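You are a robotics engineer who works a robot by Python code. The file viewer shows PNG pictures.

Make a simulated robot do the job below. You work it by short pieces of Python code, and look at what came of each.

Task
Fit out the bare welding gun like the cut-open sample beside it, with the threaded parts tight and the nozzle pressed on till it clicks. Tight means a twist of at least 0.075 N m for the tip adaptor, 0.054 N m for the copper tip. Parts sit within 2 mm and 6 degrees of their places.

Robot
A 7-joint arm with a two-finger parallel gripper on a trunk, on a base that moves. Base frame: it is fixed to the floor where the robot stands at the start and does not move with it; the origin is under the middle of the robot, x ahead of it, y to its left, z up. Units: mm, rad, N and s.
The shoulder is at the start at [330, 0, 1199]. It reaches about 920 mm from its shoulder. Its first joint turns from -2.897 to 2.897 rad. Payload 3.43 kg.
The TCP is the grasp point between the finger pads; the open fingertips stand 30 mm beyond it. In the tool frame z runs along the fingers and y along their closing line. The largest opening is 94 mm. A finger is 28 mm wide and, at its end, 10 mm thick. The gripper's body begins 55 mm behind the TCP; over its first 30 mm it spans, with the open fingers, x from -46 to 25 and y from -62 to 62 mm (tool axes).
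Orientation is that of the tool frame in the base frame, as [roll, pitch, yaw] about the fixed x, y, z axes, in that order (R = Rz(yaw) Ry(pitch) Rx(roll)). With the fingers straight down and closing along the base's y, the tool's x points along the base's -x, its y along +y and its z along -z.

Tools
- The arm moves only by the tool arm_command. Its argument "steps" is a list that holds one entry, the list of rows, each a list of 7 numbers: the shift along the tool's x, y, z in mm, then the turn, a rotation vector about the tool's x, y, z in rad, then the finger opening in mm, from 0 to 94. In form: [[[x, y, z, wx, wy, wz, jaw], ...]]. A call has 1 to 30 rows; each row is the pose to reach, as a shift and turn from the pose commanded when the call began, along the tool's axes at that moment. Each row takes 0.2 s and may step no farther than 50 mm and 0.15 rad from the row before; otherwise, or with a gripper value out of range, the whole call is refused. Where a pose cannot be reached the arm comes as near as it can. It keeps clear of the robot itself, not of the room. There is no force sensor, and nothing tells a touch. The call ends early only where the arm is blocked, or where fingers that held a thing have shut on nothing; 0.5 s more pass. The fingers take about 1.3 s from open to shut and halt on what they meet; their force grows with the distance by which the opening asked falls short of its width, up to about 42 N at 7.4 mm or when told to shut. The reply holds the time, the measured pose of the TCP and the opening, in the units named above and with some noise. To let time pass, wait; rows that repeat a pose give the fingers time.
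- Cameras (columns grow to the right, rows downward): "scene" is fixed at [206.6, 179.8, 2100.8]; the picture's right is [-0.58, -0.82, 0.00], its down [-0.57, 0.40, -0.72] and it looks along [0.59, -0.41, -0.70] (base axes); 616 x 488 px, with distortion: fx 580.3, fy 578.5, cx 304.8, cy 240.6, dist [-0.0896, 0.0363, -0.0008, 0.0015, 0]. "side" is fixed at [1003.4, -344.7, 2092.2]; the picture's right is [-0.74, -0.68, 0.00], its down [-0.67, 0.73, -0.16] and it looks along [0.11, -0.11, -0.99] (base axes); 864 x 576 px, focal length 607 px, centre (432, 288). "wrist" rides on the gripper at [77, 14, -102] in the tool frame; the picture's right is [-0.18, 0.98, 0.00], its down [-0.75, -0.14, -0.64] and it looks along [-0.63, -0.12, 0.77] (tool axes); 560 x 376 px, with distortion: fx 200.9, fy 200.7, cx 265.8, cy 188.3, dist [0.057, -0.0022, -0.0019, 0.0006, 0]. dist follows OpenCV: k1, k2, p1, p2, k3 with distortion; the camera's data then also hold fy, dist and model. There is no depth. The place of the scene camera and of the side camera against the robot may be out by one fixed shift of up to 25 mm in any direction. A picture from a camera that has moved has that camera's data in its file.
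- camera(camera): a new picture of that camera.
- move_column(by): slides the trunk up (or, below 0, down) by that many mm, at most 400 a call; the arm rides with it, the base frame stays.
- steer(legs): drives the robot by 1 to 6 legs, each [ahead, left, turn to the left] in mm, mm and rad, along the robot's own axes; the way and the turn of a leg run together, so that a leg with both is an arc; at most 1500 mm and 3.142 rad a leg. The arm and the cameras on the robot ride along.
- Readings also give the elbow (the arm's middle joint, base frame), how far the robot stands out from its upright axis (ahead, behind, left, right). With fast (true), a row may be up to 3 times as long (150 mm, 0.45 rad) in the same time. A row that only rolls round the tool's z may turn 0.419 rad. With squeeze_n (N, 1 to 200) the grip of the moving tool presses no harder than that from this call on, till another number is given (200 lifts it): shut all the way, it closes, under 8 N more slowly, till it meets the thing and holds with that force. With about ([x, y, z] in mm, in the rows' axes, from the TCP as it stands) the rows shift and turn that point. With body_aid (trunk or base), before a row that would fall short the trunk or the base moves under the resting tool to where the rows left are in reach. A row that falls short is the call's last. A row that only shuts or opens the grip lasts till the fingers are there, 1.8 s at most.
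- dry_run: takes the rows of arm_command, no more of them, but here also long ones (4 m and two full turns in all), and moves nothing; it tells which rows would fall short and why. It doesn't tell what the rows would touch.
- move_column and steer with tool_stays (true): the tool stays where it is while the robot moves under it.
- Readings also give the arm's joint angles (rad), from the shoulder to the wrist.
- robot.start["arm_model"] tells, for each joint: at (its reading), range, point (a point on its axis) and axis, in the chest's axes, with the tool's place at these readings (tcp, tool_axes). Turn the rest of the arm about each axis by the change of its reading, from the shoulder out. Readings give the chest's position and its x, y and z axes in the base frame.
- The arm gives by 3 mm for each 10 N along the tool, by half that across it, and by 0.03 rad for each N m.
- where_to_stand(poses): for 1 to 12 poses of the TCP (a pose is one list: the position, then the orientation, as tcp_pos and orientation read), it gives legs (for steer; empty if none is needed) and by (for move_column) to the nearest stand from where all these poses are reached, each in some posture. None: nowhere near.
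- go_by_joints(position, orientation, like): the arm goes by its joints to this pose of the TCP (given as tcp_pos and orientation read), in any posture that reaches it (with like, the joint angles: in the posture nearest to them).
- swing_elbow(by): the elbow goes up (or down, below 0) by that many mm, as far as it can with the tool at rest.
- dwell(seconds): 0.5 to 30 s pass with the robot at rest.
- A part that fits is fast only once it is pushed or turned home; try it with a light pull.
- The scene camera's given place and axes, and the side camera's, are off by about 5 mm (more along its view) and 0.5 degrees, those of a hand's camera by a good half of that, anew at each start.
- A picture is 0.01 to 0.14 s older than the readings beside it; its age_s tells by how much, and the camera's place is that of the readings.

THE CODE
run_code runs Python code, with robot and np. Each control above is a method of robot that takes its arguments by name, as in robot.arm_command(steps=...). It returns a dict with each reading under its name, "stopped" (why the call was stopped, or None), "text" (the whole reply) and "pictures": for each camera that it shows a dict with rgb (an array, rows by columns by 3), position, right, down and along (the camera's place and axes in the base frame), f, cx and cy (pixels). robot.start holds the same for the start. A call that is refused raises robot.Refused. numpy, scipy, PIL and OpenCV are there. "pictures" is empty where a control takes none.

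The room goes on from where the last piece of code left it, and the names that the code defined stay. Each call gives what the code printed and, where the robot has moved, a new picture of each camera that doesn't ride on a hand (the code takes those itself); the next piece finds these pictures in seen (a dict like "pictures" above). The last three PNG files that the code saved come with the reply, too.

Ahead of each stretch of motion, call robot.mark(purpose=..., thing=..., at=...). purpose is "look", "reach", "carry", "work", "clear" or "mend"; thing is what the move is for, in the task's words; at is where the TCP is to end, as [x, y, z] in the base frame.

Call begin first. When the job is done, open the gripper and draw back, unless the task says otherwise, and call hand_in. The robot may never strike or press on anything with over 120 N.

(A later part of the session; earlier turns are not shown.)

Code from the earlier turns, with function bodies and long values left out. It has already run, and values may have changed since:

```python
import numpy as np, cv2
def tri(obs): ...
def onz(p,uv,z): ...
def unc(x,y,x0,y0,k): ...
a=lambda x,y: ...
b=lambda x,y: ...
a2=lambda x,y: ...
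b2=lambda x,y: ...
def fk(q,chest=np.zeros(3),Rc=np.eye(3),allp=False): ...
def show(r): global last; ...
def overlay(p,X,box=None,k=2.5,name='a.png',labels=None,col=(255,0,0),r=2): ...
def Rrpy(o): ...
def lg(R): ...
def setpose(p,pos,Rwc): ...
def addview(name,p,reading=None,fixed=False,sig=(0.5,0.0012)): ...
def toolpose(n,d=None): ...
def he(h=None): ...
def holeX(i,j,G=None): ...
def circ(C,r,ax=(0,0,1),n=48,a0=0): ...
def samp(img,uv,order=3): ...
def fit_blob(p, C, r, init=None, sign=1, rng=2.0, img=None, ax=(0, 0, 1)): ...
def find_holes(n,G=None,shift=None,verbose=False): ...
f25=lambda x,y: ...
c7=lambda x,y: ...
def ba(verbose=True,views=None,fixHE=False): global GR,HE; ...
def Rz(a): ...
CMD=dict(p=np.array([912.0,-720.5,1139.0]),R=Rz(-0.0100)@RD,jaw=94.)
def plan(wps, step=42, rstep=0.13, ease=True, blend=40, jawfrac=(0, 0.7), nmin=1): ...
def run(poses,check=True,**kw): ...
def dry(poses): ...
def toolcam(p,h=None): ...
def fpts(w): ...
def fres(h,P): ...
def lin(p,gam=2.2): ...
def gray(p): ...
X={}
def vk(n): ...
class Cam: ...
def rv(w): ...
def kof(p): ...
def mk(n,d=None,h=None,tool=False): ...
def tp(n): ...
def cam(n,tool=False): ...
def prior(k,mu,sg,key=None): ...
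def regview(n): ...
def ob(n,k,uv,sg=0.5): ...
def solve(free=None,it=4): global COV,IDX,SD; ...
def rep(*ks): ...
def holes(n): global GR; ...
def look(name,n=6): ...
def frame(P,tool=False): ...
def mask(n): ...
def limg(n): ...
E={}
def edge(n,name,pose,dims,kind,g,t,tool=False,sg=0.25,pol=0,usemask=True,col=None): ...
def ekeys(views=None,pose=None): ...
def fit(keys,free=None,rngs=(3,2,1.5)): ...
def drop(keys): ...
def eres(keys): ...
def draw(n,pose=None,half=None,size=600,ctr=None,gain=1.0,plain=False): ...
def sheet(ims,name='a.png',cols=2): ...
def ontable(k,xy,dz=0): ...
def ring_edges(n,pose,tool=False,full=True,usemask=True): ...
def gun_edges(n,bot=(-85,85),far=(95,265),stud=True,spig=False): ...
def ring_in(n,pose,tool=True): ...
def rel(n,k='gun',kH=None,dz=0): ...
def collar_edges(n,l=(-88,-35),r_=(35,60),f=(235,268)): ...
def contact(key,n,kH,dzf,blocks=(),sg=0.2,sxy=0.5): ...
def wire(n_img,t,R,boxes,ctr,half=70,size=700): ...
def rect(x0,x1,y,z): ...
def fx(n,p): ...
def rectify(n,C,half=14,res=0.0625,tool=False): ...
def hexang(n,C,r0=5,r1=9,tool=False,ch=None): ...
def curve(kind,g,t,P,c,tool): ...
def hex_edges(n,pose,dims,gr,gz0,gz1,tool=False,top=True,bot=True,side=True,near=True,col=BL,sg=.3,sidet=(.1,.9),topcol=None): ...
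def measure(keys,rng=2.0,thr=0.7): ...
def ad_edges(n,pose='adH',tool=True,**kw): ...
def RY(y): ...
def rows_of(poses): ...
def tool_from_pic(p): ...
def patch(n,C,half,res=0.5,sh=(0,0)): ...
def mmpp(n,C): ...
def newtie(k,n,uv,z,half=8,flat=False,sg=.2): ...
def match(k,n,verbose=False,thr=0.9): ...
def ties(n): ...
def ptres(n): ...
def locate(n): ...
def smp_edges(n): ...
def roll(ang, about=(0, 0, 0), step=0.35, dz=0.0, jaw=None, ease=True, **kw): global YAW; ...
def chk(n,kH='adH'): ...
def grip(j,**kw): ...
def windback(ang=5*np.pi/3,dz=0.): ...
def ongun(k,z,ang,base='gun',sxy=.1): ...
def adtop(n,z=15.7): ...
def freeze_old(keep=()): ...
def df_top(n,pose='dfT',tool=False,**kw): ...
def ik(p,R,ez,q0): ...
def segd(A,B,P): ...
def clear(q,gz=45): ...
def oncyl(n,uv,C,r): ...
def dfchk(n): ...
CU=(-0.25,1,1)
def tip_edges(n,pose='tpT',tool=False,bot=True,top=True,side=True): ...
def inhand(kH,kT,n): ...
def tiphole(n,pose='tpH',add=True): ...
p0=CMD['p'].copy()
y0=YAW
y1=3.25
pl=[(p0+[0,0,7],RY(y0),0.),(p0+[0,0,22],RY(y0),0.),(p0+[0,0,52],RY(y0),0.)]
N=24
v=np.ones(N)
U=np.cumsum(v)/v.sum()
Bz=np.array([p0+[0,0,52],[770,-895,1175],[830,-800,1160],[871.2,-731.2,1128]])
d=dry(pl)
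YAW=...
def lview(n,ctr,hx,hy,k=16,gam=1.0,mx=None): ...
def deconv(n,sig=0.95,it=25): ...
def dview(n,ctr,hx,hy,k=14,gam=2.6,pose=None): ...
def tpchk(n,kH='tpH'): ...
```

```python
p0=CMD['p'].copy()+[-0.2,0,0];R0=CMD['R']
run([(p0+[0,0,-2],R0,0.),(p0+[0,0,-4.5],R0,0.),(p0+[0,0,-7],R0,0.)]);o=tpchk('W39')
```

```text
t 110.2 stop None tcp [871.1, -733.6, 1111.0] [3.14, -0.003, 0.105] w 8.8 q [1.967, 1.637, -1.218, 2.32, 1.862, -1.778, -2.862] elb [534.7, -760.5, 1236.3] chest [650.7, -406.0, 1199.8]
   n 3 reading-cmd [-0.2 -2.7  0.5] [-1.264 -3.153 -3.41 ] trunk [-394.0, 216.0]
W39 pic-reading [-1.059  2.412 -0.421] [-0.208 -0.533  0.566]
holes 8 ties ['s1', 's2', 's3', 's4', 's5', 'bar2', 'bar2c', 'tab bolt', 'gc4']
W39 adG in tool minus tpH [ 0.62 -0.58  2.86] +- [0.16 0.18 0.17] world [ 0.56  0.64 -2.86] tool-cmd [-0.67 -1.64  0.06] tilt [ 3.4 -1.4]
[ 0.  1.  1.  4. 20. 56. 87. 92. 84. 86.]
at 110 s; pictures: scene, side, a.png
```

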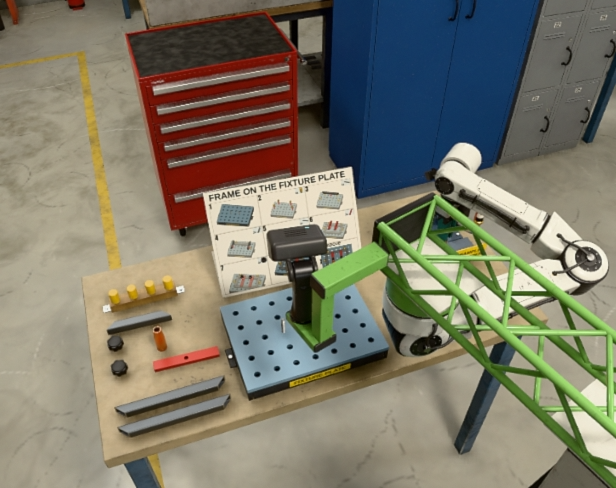

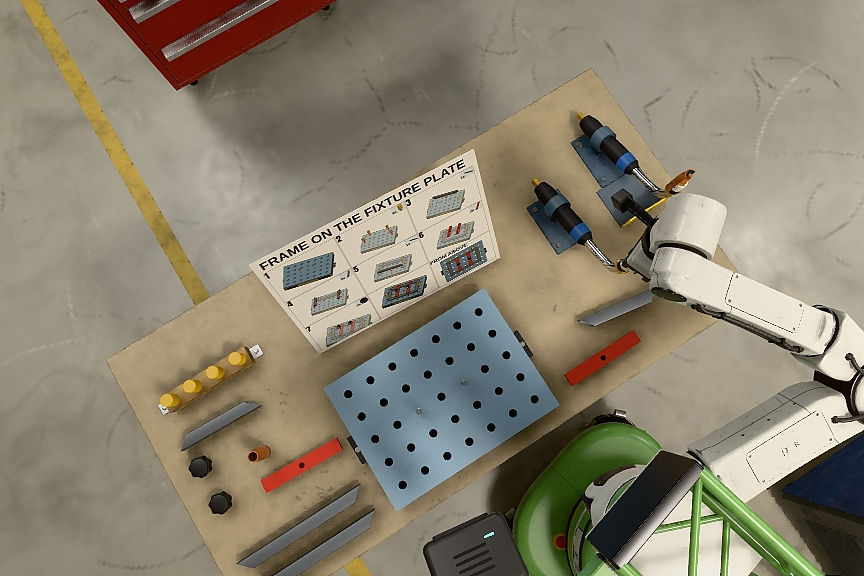

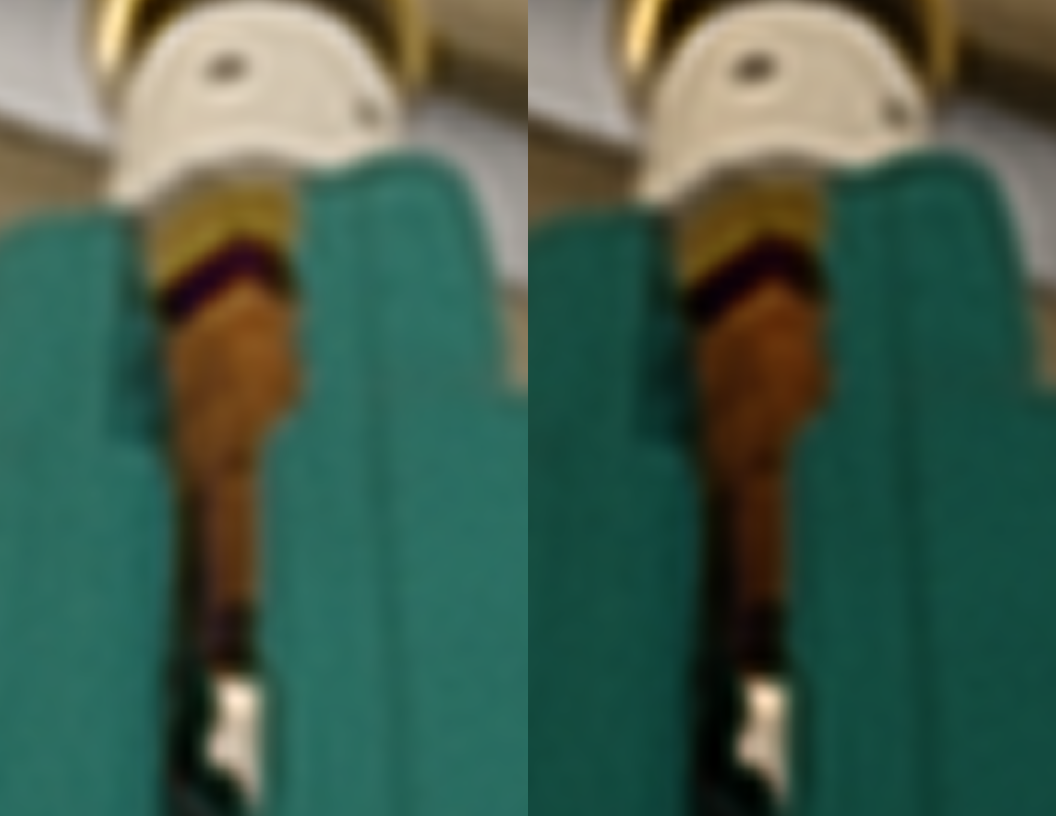

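```python
robot.mark(purpose='work',thing='copper tip',at=[871,-732,1107])
run([(np.array([871.4,-731.1,CMD['p'][2]-1.5]),R0,0.),(np.array([871.4,-731.1,CMD['p'][2]-2.8]),R0,0.)]);o=tpchk('W40')
roll(2.9,about=[-0.3,0.1,0],step=0.35);o=tpchk('W41')
```

```text
t 110.7 stop None tcp [871.1, -733.6, 1110.9] [3.14, -0.003, 0.105] w 8.8 q [1.965, 1.635, -1.218, 2.32, 1.862, -1.778, -2.862] elb [536.1, -762.1, 1234.4] chest [650.6, -405.8, 1199.9]
   n 2 reading-cmd [-0.3 -2.5  3.2] [-1.264 -3.153 -3.41 ] trunk [-394.0, 216.0]
W40 pic-reading [-1.057  2.355 -0.32 ] [ 0.089 -0.545  0.405]
holes 8 ties ['s1', 's2', 's3', 's4', 's5', 'bar2', 'bar2c', 'tab bolt', 'gc4']
W40 adG in tool minus tpH [ 0.62 -0.61  2.86] +- [0.16 0.18 0.17] world [ 0.56  0.67 -2.86] tool-cmd [-0.77 -1.47  2.86] tilt [ 3.3 -1.2]
[  1.   1.   1.   4.  22.  61.  95. 100.  92.  94.]
t 113.1 stop None tcp [871.1, -733.7, 1110.5] [-3.139, -0.002, -2.789] w 8.8 q [2.019, 1.88, -1.353, 2.313, 1.941, -1.52, -0.045] elb [528.2, -736.4, 1319.7] chest [649.6, -406.7, 1197.8]
   n 10 reading-cmd [ 0.235 -2.271  2.8  ] [-3.123  0.986  2.595] yaw 0.35
W41 pic-reading [1.921 0.707 0.015] [-0.321  0.582 -1.223]
holes 24 ties ['s1', 's3', 's4', 's5', 'gb1', 'gc1', 'gc3']
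W41 adG in tool minus tpH [0.3  0.06 2.25] +- [0.14 0.15 0.17] world [-0.31 -0.06 -2.25] tool-cmd [ 0.35 -1.26  2.25] tilt [-2.4 -3.1]
[36. 36. 36. 37. 41. 53. 68. 77. 86. 98.]
at 113 s; pictures: scene, side, a.png
```

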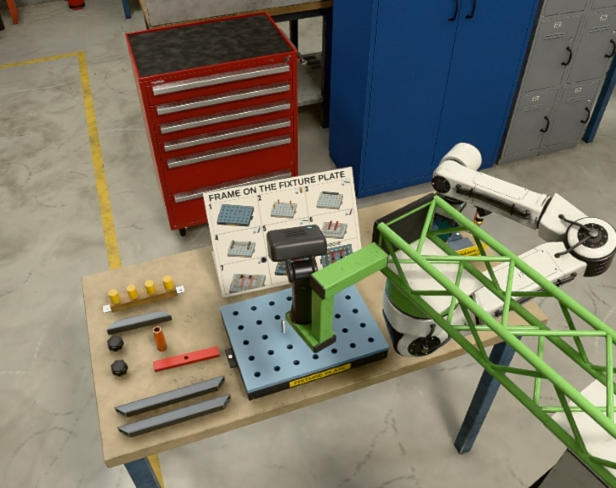

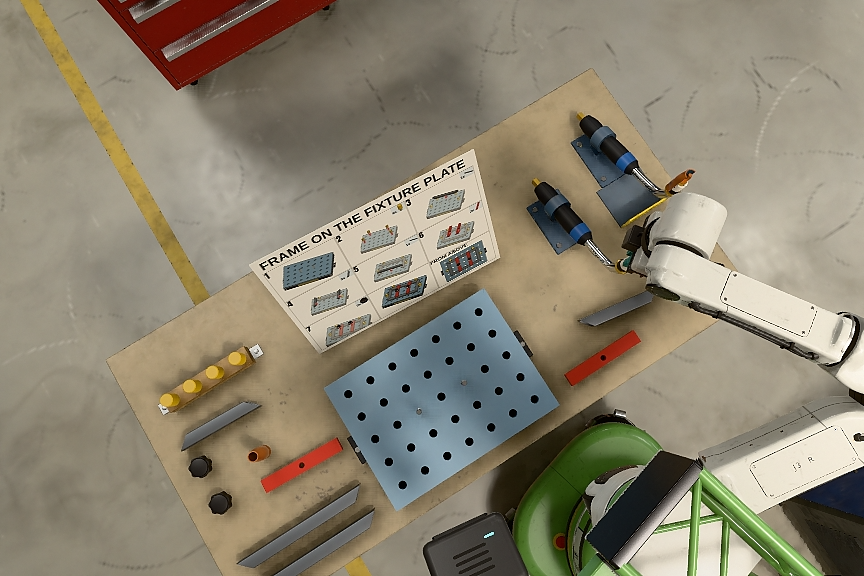

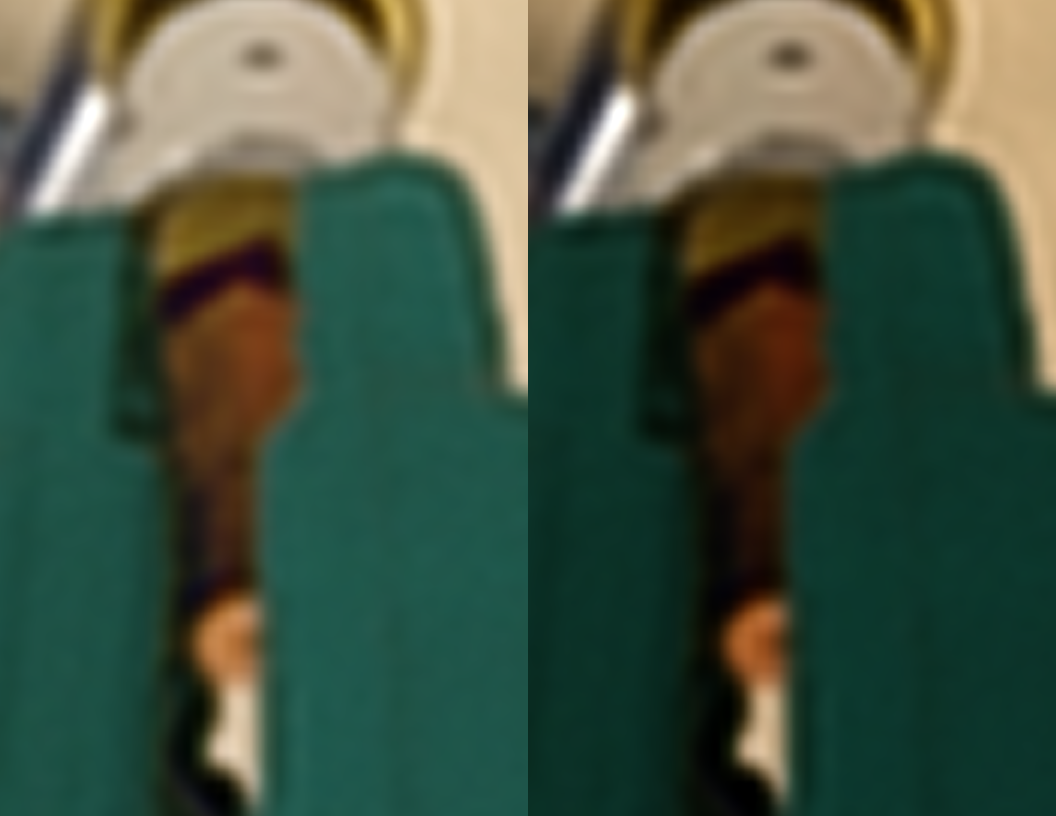

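```python
roll(2.9,about=[-0.3,0.1,0],step=0.4);o=tpchk('W42');TT=5.8
if abs(last['gripper_width']-8.8)<0.15 and -o[2]<2.3:
    grip(19);windback(5*np.pi/3,dz=-1.4);grip(0,squeeze_n=25);wg=last['gripper_width'];locate('W43');rel('W43','adG',None,30.5)
    roll(5*np.pi/3,step=0.4,dz=0.9);TT+=5.236;locate('W44');rel('W44','adG',None,30.5)
    sheet([dview(n,(266,158),17,34,k=12) for n in('W42','W43','W44')],cols=3)
```

```text
t 115.3 stop None tcp [871.5, -732.5, 1108.9] [3.138, -0.005, 0.596] w 8.8 q [2.032, 1.944, -1.389, 2.314, 1.965, -1.443, 2.829] elb [526.5, -728.9, 1341.0] chest [650.7, -408.3, 1199.7]
   n 9 reading-cmd [ 0.194 -1.518  1.2  ] [-0.18  -6.154  4.398] yaw -2.55
W42 pic-reading [-1.777  0.879  0.659] [-0.781  1.338 -0.341]
holes 1 ties ['s1', 's2', 's3', 's4', 'tb2', 'tc0', 'tc1', 'bar2', 'gc4']
W42 adG in tool minus tpH [ 0.67 -0.21  1.91] +- [0.24 0.26 0.24] world [ 0.45  0.55 -1.91] tool-cmd [-0.86 -1.41  1.91] tilt [ 5.2 -0.5]
[  1.   0.   1.   3.  16.  48.  81.  97. 106. 121.]
t 116.1 stop None tcp [871.6, -732.8, 1107.3] [3.14, -0.001, 0.594] w 18.8 q [2.03, 1.943, -1.395, 2.316, 1.962, -1.442, 2.833] elb [529.7, -727.3, 1339.2] chest [650.8, -408.2, 1199.6]
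   n 1 reading-cmd [ 0.294 -1.818 -0.4  ] [-0.762 -1.719  2.407] trunk [-394.0, 216.0]
t 119.4 stop None tcp [870.3, -734.0, 1108.3] [3.14, 0.002, -0.455] w 18.8 q [1.981, 1.695, -1.255, 2.316, 1.88, -1.716, -2.32] elb [536.7, -756.7, 1254.2] chest [650.6, -406.3, 1197.8]
   n 14 reading-cmd [-0.8 -2.5 -0.8] [-0.551  2.497  0.606] yaw 2.686
t 120.4 stop None tcp [870.7, -733.5, 1108.1] [-3.141, 0.004, -0.455] w 8.5 q [1.979, 1.695, -1.255, 2.314, 1.88, -1.717, -2.32] elb [536.7, -756.7, 1254.2] chest [650.7, -406.2, 1197.8]
   n 1 reading-cmd [-0.4 -2.  -1. ] [2.291 3.332 0.604] trunk [-394.0, 216.0]
W43 pic-reading [1.635 1.39  0.248] [-1.047 -1.604 -0.229]
holes 24 ties ['s1', 's2', 's4', 's5', 'tc1', 'bar2c', 'tab bolt']
W43 adG in tool minus None [-0.2  -0.34 35.57] +- [0.16 0.14 0.16] world [ -0.1    0.43 -35.57] tool-cmd [ 0.01 -1.3  -0.4 ] tilt [-1.9  1.1]
t 123.9 stop None tcp [871.2, -733.0, 1107.2] [-3.139, -0.001, 0.587] w 8.5 q [2.03, 1.946, -1.396, 2.313, 1.965, -1.442, 2.834] elb [528.0, -727.1, 1340.8] chest [650.7, -406.1, 1198.2]
   n 15 reading-cmd [ 0.1 -1.5 -1. ] [ 2.711  0.61  -4.591] yaw -2.55
W44 pic-reading [-0.289  0.825  0.726] [0.75  0.089 0.5  ]
holes 1 ties ['s1', 's2', 's3', 's4', 'tc0', 'tc1', 'bar2', 'gc4']
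W44 adG in tool minus None [-0.03 -0.38 34.66] +- [0.24 0.26 0.24] world [ -0.24   0.41 -34.66] tool-cmd [ 0.15 -1.28 -0.41] tilt [-0.2  3.2]
at 124 s; pictures: scene, side, a.png
```

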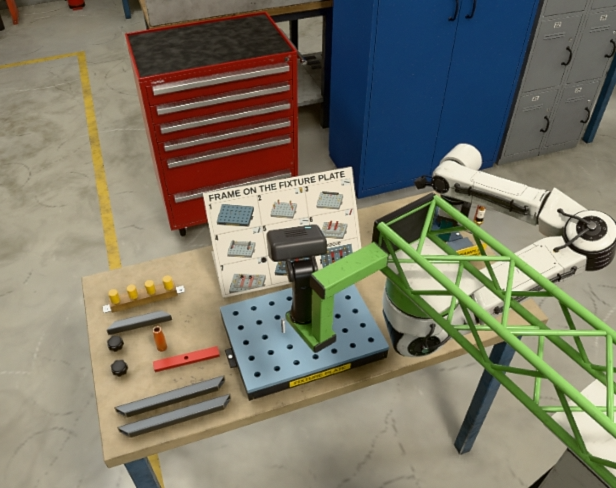

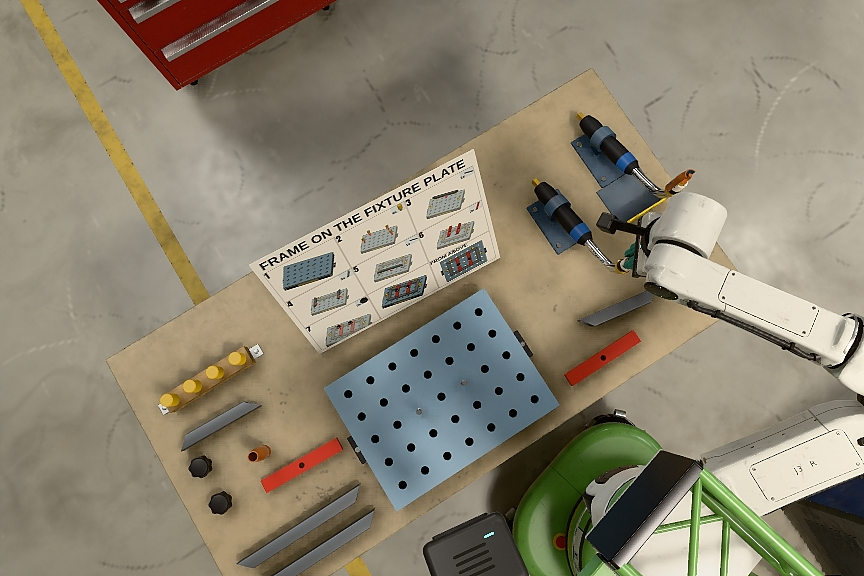

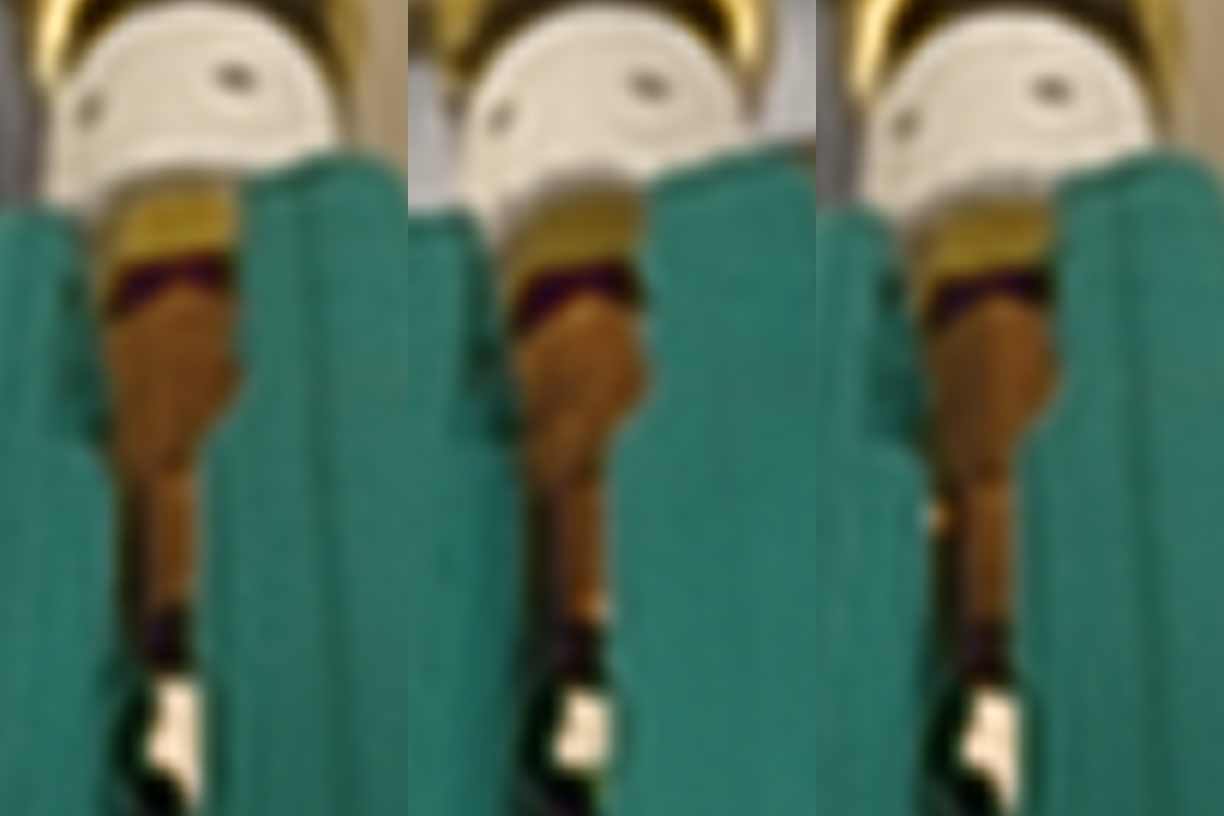

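```python
grip(19);windback(5*np.pi/3,dz=-0.4);grip(0,squeeze_n=25);wg=last['gripper_width'];locate('W45');rel('W45','adG',None,30.5)
roll(5*np.pi/3,step=0.4,dz=0.83);TT+=5.236;locate('W46');rel('W46','adG',None,30.5)
sheet([dview(n,(266,158),17,34,k=12) for n in('W44','W45','W46')],cols=3)
```

```text
t 124.7 stop None tcp [871.7, -733.0, 1108.5] [-3.139, 0.001, 0.587] w 18.6 q [2.03, 1.946, -1.395, 2.309, 1.967, -1.443, 2.833] elb [528.0, -727.1, 1340.8] chest [650.6, -406.3, 1198.2]
   n 1 reading-cmd [ 0.6 -1.5  0.3] [ 1.6    2.272 -4.594] trunk [-394.0, 216.0]
t 127.9 stop None tcp [871.9, -733.6, 1108.4] [3.139, 0.001, -0.453] w 18.6 q [1.981, 1.695, -1.258, 2.318, 1.876, -1.714, -2.321] elb [539.1, -757.4, 1257.1] chest [650.6, -406.3, 1198.1]
   n 14 reading-cmd [ 0.8 -2.1 -0.2] [-1.891  2.036  2.606] yaw 2.686
t 129.1 stop None tcp [872.3, -733.4, 1108.1] [3.139, 0.002, -0.453] w 9.1 q [1.979, 1.695, -1.258, 2.316, 1.878, -1.716, -2.32] elb [539.1, -757.4, 1257.1] chest [650.7, -406.2, 1198.0]
   n 1 reading-cmd [ 1.2 -1.9 -0.5] [-1.452  2.935  2.607] trunk [-394.0, 216.0]
W45 pic-reading [-1.631  2.271  0.202] [ 1.078 -0.718  0.209]
holes 24 ties ['s1', 's2', 's4', 's5', 'tc1', 'bar2c', 'tab bolt']
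W45 adG in tool minus None [-0.03 -0.33 34.92] +- [0.16 0.14 0.17] world [  0.01   0.29 -34.92] tool-cmd [-0.1  -1.16 -0.55] tilt [-2.9 -0.7]
t 132.5 stop None tcp [871.7, -733.1, 1106.5] [-3.14, -0.001, 0.588] w 9.0 q [2.03, 1.939, -1.393, 2.313, 1.963, -1.447, 2.838] elb [527.3, -729.8, 1337.9] chest [650.6, -406.1, 1197.7]
   n 15 reading-cmd [ 0.6  -1.6  -1.27] [ 1.88   0.055 -3.592] yaw -2.55
W46 pic-reading [-1.914  1.148 -0.177] [ 0.633 -1.145 -0.769]
holes 1 ties ['s1', 's2', 's3', 's4', 'tb2', 'tc0', 'tc1', 'bar2', 'bar2c', 'gc4']
W46 adG in tool minus None [ 0.11 -0.16 33.9 ] +- [0.24 0.27 0.24] world [  0.03   0.28 -33.9 ] tool-cmd [-0.12 -1.15 -0.74] tilt [0.8 2.4]
at 133 s; pictures: scene, side, a.png
```

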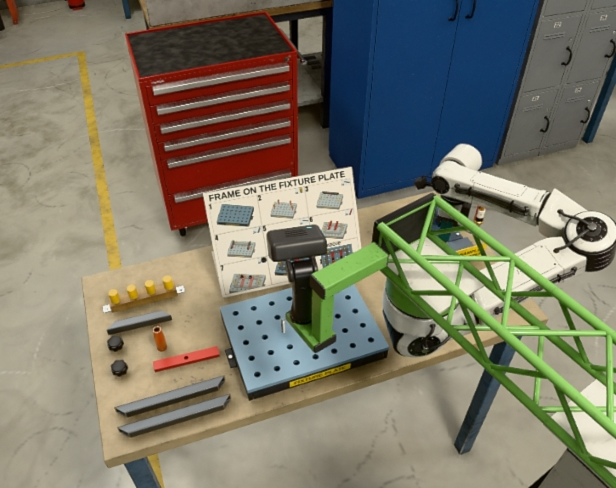

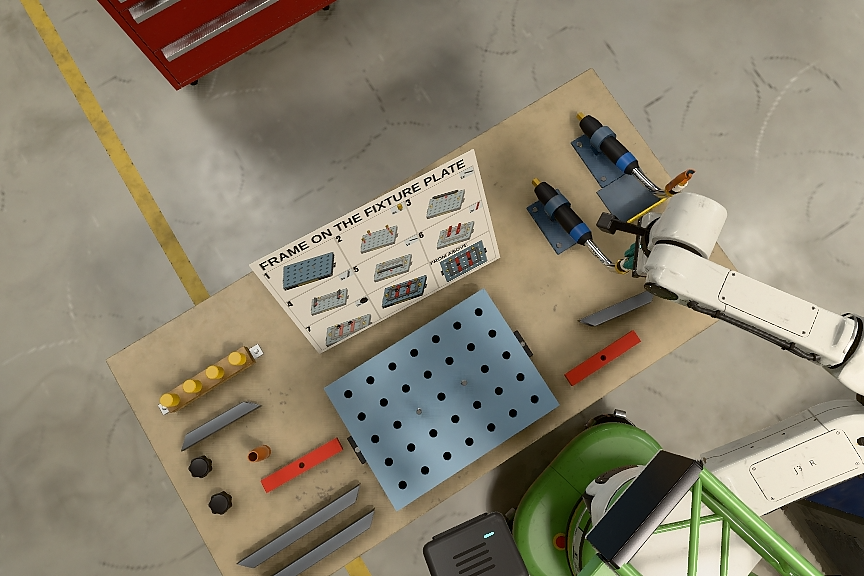

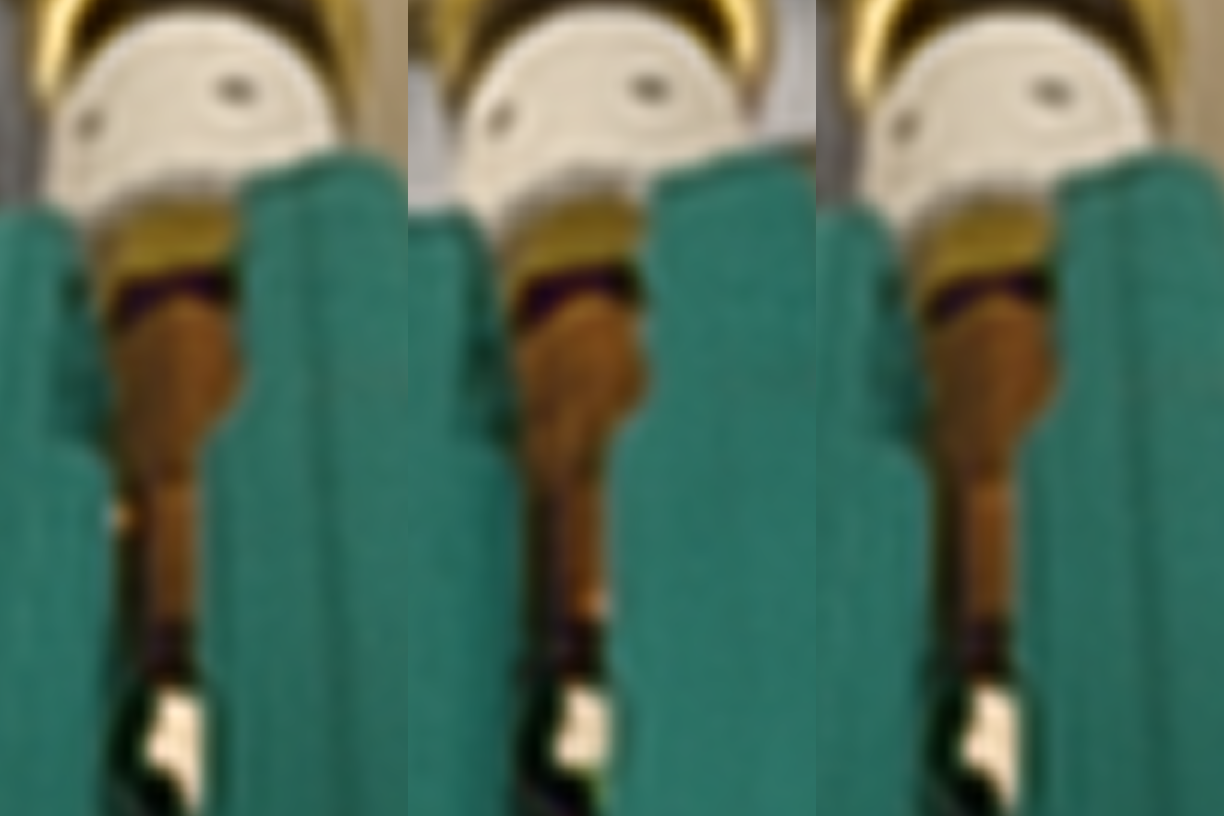

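```python
grip(19);windback(5*np.pi/3,dz=-0.5);grip(0,squeeze_n=35);wg=last['gripper_width'];locate('W47');rel('W47','adG',None,30.5)
roll(2.9,step=0.35,dz=0.35);TT+=2.9;locate('W48');rel('W48','adG',None,30.5)
sheet([dview(n,(266,160),14,28,k=15) for n in('W41','W47','W48')],cols=3)
```

```text
t 133.5 stop None tcp [871.4, -735.3, 1107.5] [-3.139, -0.002, 0.592] w 18.5 q [2.03, 1.939, -1.395, 2.311, 1.962, -1.447, 2.829] elb [525.7, -730.0, 1338.3] chest [650.6, -406.3, 1197.8]
   n 1 reading-cmd [ 0.3  -3.8  -0.27] [ 3.267 -0.214  0.41 ] trunk [-394.0, 216.0]
t 136.9 stop None tcp [870.3, -732.5, 1107.9] [3.139, 0.0, -0.455] w 18.5 q [1.983, 1.695, -1.258, 2.32, 1.876, -1.714, -2.318] elb [531.3, -751.9, 1255.6] chest [650.6, -406.2, 1198.0]
   n 14 reading-cmd [-0.8  -1.   -0.37] [-2.329  1.14   0.605] yaw 2.686
t 137.9 stop None tcp [870.7, -732.3, 1108.0] [3.139, 0.002, -0.454] w 8.7 q [1.983, 1.693, -1.257, 2.32, 1.876, -1.714, -2.32] elb [531.3, -754.1, 1257.7] chest [650.6, -406.2, 1198.0]
   n 1 reading-cmd [-0.4  -0.8  -0.27] [-1.451  2.936  1.607] trunk [-394.0, 216.0]
W47 pic-reading [-0.294  1.073 -0.345] [ 0.6   -2.675  0.404]
holes 24 ties ['s1', 's2', 's4', 's5', 'tc1', 'bar2c', 'tab bolt']
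W47 adG in tool minus None [ 0.3  -0.26 34.98] +- [0.16 0.14 0.16] world [  0.35   0.05 -34.98] tool-cmd [-0.44 -0.92 -0.16] tilt [-0.8 -1.4]
t 140.3 stop None tcp [872.8, -733.4, 1106.9] [-3.142, 0.001, 2.927] w 8.7 q [2.021, 1.88, -1.36, 2.314, 1.939, -1.511, 0.52] elb [526.0, -736.1, 1316.6] chest [650.7, -406.2, 1197.5]
   n 10 reading-cmd [ 1.7  -1.9  -1.02] [ 0.185 -1.064 -0.58 ] yaw -0.214
W48 pic-reading [-2.159 -0.167  0.769] [-0.062  3.904  0.914]
holes 7 ties ['s1', 's2', 's3', 's4', 's5', 'tb2', 'tc0', 'tc1']
W48 adG in tool minus None [ 0.46  0.53 34.36] +- [0.2  0.21 0.16] world [ -0.38   0.62 -34.36] tool-cmd [ 0.29 -1.49 -0.43] tilt [-1.3  0. ]
at 140 s; pictures: scene, side, a.png
```

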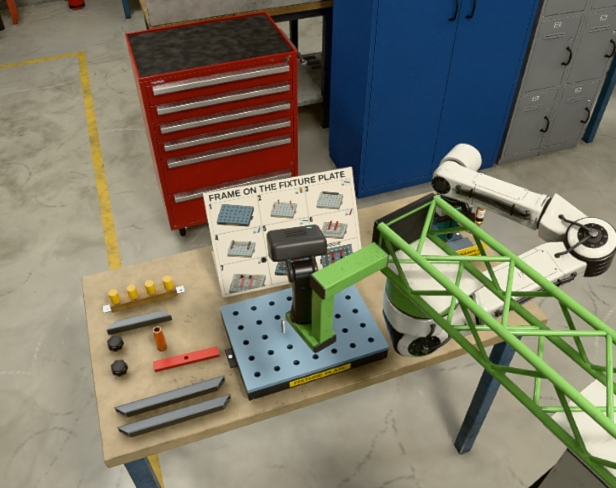

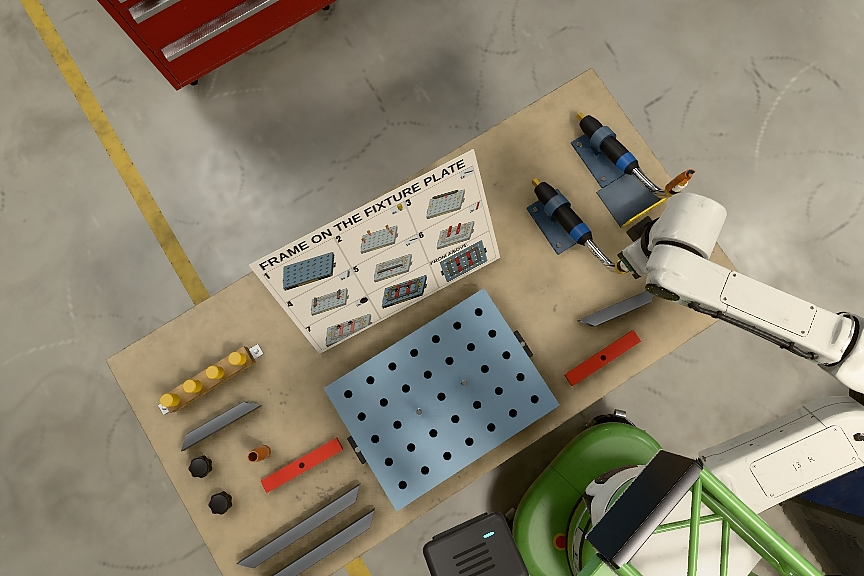

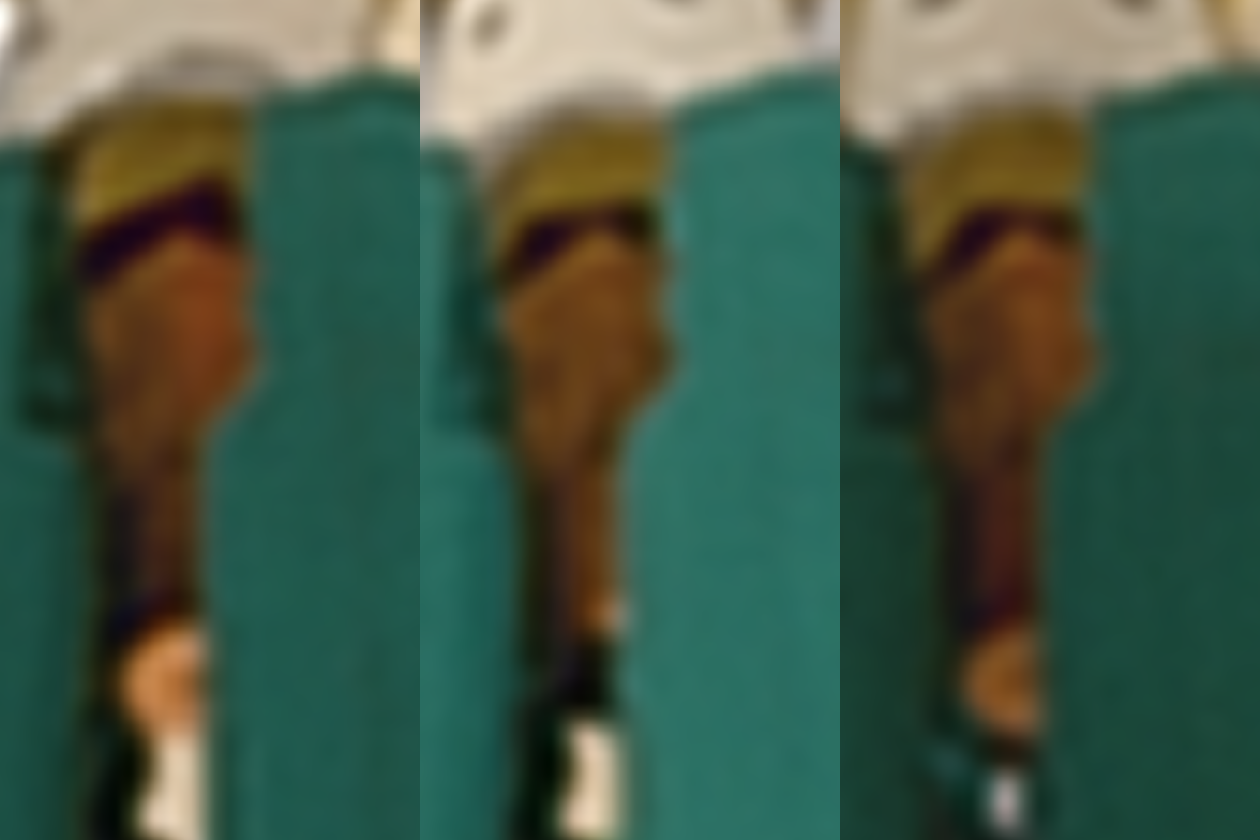

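```python
roll(1.5,step=0.3,dz=0.2);TT+=1.5;locate('W49');rel('W49','adG',None,30.5)
sheet([dview(n,(266,160),14,28,k=15) for n in('W47','W48','W49')],cols=3)
```

```text
t 141.8 stop None tcp [872.5, -733.6, 1106.7] [3.14, -0.002, 1.429] w 8.7 q [2.026, 1.894, -1.365, 2.314, 1.946, -1.494, 2.011] elb [526.5, -736.2, 1327.5] chest [650.2, -407.1, 1196.8]
   n 6 reading-cmd [ 1.4  -2.1  -1.02] [ 1.754 -1.861  1.418] yaw -1.714
W49 pic-reading [-3.52   0.568  0.268] [ 1.727 -0.106 -0.612]
holes 0 ties ['bar2', 'gc3', 'gc4']
W49 adG in tool minus None [ 0.88 -0.   33.9 ] +- [0.26 0.31 0.4 ] world [  0.19   0.96 -33.9 ] tool-cmd [-0.28 -1.83 -0.69] tilt [2.1 2.6]
at 142 s; pictures: scene, side, a.png
```

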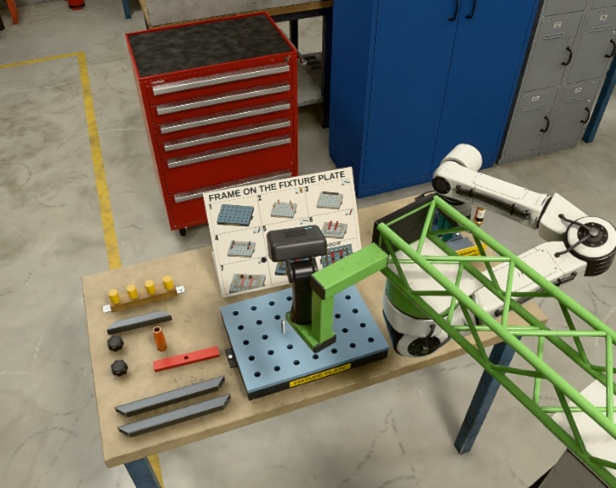

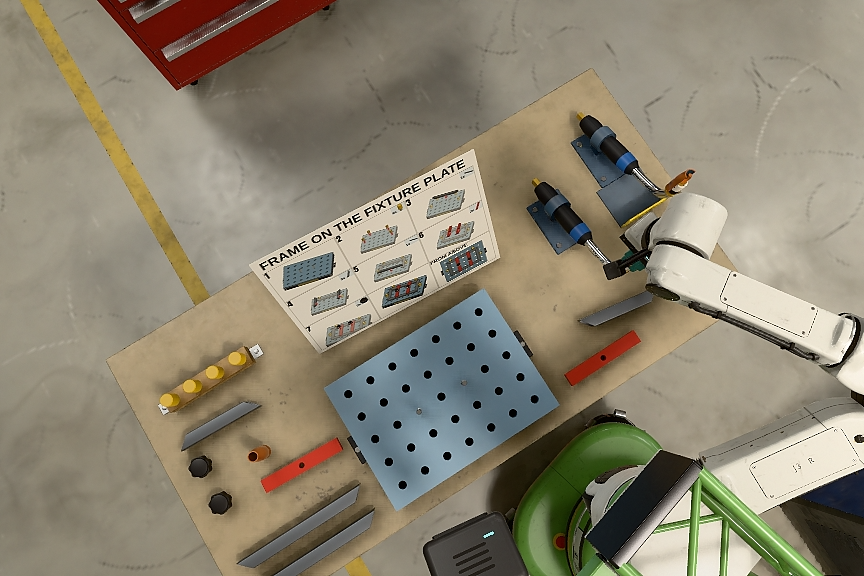

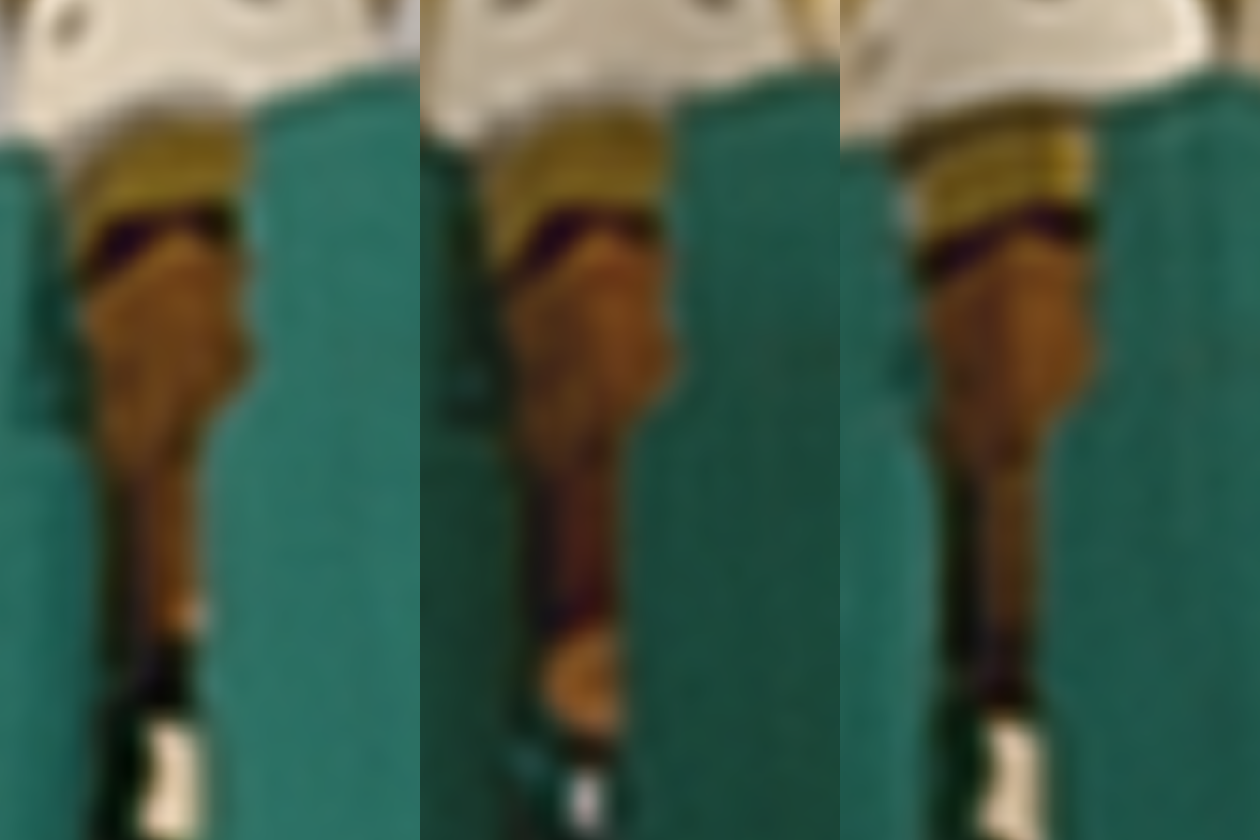

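```python
roll(0.85,step=0.3,dz=0.15);TT+=0.85;locate('W50');rel('W50','adG',None,30.5);vs=['W49','W50']
if abs(last['gripper_width']-8.7)<0.05:
    grip(19);windback(5*np.pi/3,dz=-0.3);grip(0,squeeze_n=40);wg=last['gripper_width'];locate('W51');rel('W51','adG',None,30.5)
    roll(2.35,step=0.35,dz=0.35);TT+=2.35;locate('W52');rel('W52','adG',None,30.5);vs=['W50','W51','W52']
print(TT);sheet([dview(n,(266,160),14,28,k=15) for n in vs],cols=3)
```

```text
t 142.9 stop None tcp [872.5, -733.5, 1106.5] [-3.141, 0.0, 0.579] w 8.7 q [2.03, 1.944, -1.395, 2.313, 1.965, -1.445, 2.845] elb [527.4, -729.3, 1342.1] chest [650.1, -407.2, 1197.2]
   n 4 reading-cmd [ 1.4  -2.   -1.07] [0.496 0.324 1.42 ] yaw -2.564
W50 pic-reading [-1.617  0.962 -0.51 ] [ 0.717 -1.047 -0.579]
holes 1 ties ['s1', 's2', 's3', 's4', 'tc0', 'tc1', 'bar2', 'gc4']
W50 adG in tool minus None [ 0.29 -0.37 34.02] +- [0.24 0.26 0.23] world [  0.01   0.52 -34.02] tool-cmd [-0.1  -1.39 -0.42] tilt [-0.8  1.7]
t 143.6 stop None tcp [870.8, -732.0, 1107.1] [-3.141, 0.0, 0.579] w 18.5 q [2.028, 1.944, -1.395, 2.313, 1.965, -1.445, 2.845] elb [528.4, -730.5, 1340.0] chest [650.1, -407.2, 1197.2]
   n 1 reading-cmd [-0.3  -0.5  -0.47] [0.496 0.324 1.42 ] trunk [-394.0, 216.0]
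t 146.9 stop None tcp [870.9, -732.5, 1107.5] [3.139, 0.003, -0.468] w 18.5 q [1.981, 1.691, -1.257, 2.316, 1.876, -1.717, -2.306] elb [533.2, -755.2, 1255.1] chest [650.2, -407.3, 1197.1]
   n 14 reading-cmd [-0.2  -1.   -0.37] [-0.957  3.848  1.621] yaw 2.672
t 147.7 stop None tcp [871.3, -732.9, 1108.2] [3.141, 0.001, -0.47] w 8.5 q [1.981, 1.691, -1.255, 2.316, 1.876, -1.717, -2.304] elb [533.2, -755.2, 1255.1] chest [650.2, -407.2, 1197.1]
   n 1 reading-cmd [ 0.2  -1.4   0.33] [-0.076  1.16  -0.383] trunk [-394.0, 216.0]
W51 pic-reading [ 0.612  2.144 -0.742] [-1.057 -2.227  0.483]
holes 24 ties ['s1', 's2', 's4', 's5', 'tc1', 'bar2c', 'tab bolt']
W51 adG in tool minus None [-0.31 -0.29 34.87] +- [0.16 0.14 0.16] world [ -0.14   0.36 -34.87] tool-cmd [ 0.05 -1.23  0.13] tilt [ 0.2 -1.2]
t 149.7 stop None tcp [870.9, -732.4, 1107.9] [3.14, -0.001, -2.823] w 8.5 q [2.021, 1.869, -1.354, 2.314, 1.936, -1.522, -0.01] elb [527.7, -735.9, 1315.2] chest [649.7, -406.1, 1197.8]
   n 8 reading-cmd [-0.2  -0.9   0.38] [ 1.197  1.451 -3.384] yaw 0.322
W52 pic-reading [ 0.589 -1.396 -0.052] [-0.49  -0.961  0.584]
holes 24 ties ['s1', 's3', 's4', 's5', 'gb1', 'gc1', 'gc3']
W52 adG in tool minus None [-0.36  0.4  34.4 ] +- [0.14 0.14 0.17] world [  0.19   0.53 -34.4 ] tool-cmd [-0.28 -1.4   0.01] tilt [-0.5  1.1]
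23.872
at 150 s; pictures: scene, side, a.png
```

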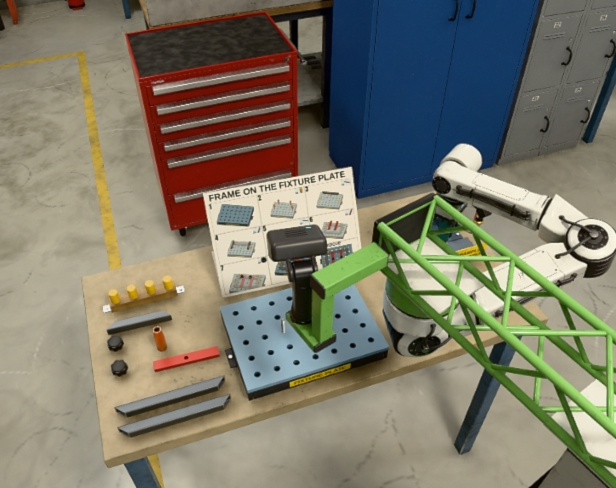

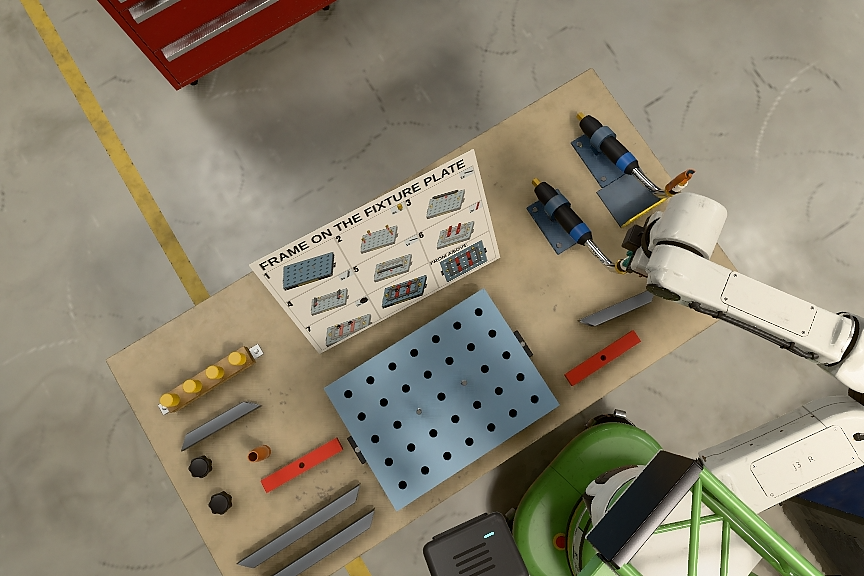

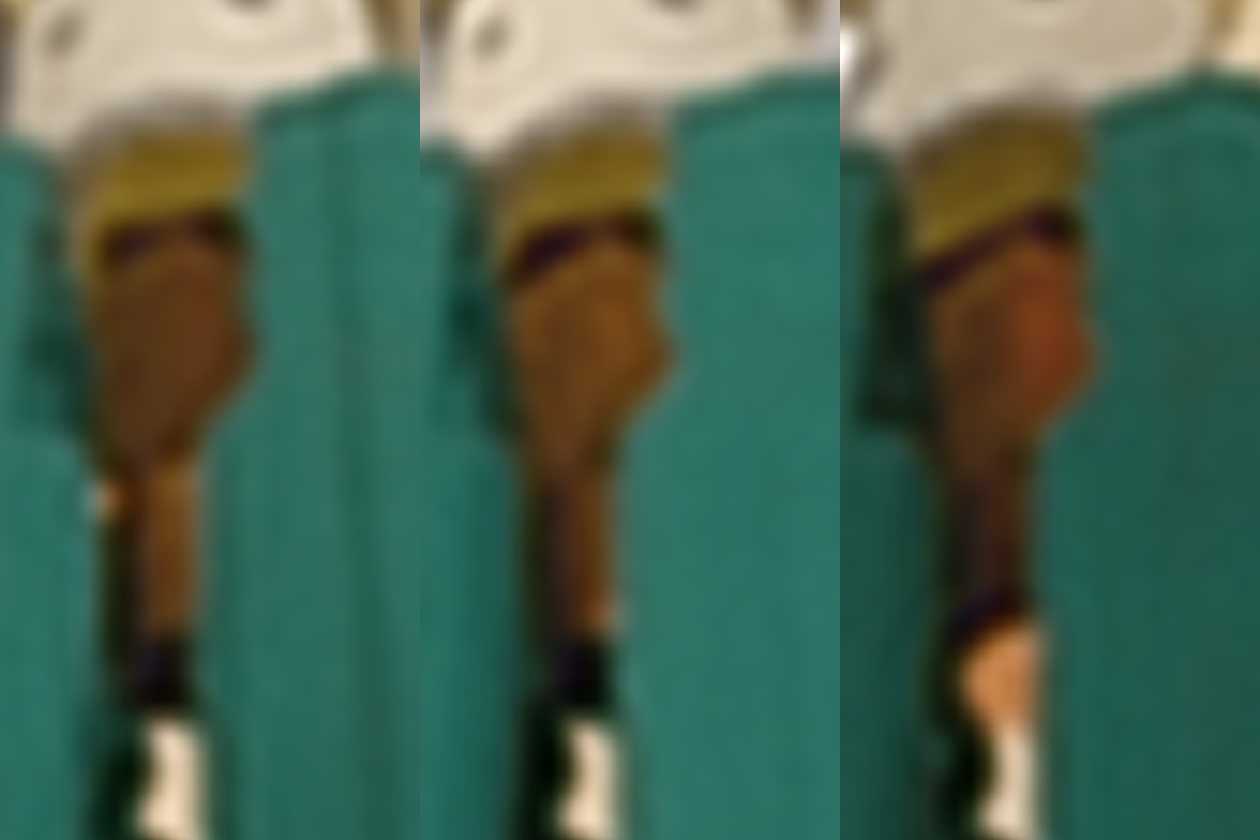

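```python
roll(1.75,step=0.3,dz=0.2);TT+=1.75;locate('W53');rel('W53','adG',None,30.5)
sheet([dview(n,(266,160),14,28,k=15) for n in('W49','W52','W53')],cols=3)
```

```text
t 151.5 stop None tcp [871.3, -732.3, 1107.7] [3.141, 0.0, 1.715] w 9.4 q [2.026, 1.909, -1.377, 2.314, 1.95, -1.478, 1.721] elb [524.0, -731.5, 1329.8] chest [649.7, -406.2, 1197.6]
   n 7 reading-cmd [ 0.2  -0.8   0.38] [ 0.085 -0.587  1.432] yaw -1.428
W53 pic-reading [-2.17  -1.428 -0.594] [2.128 1.06  1.087]
holes 0 ties ['s2', 's5', 'tc0', 'tc1', 'gc3']
W53 adG in tool minus None [ 0.53  0.43 34.21] +- [0.28 0.3  0.41] world [  0.38   0.63 -34.21] tool-cmd [-0.46 -1.5   0.02] tilt [0.7 1.2]
at 151 s; pictures: scene, side, a.png
```

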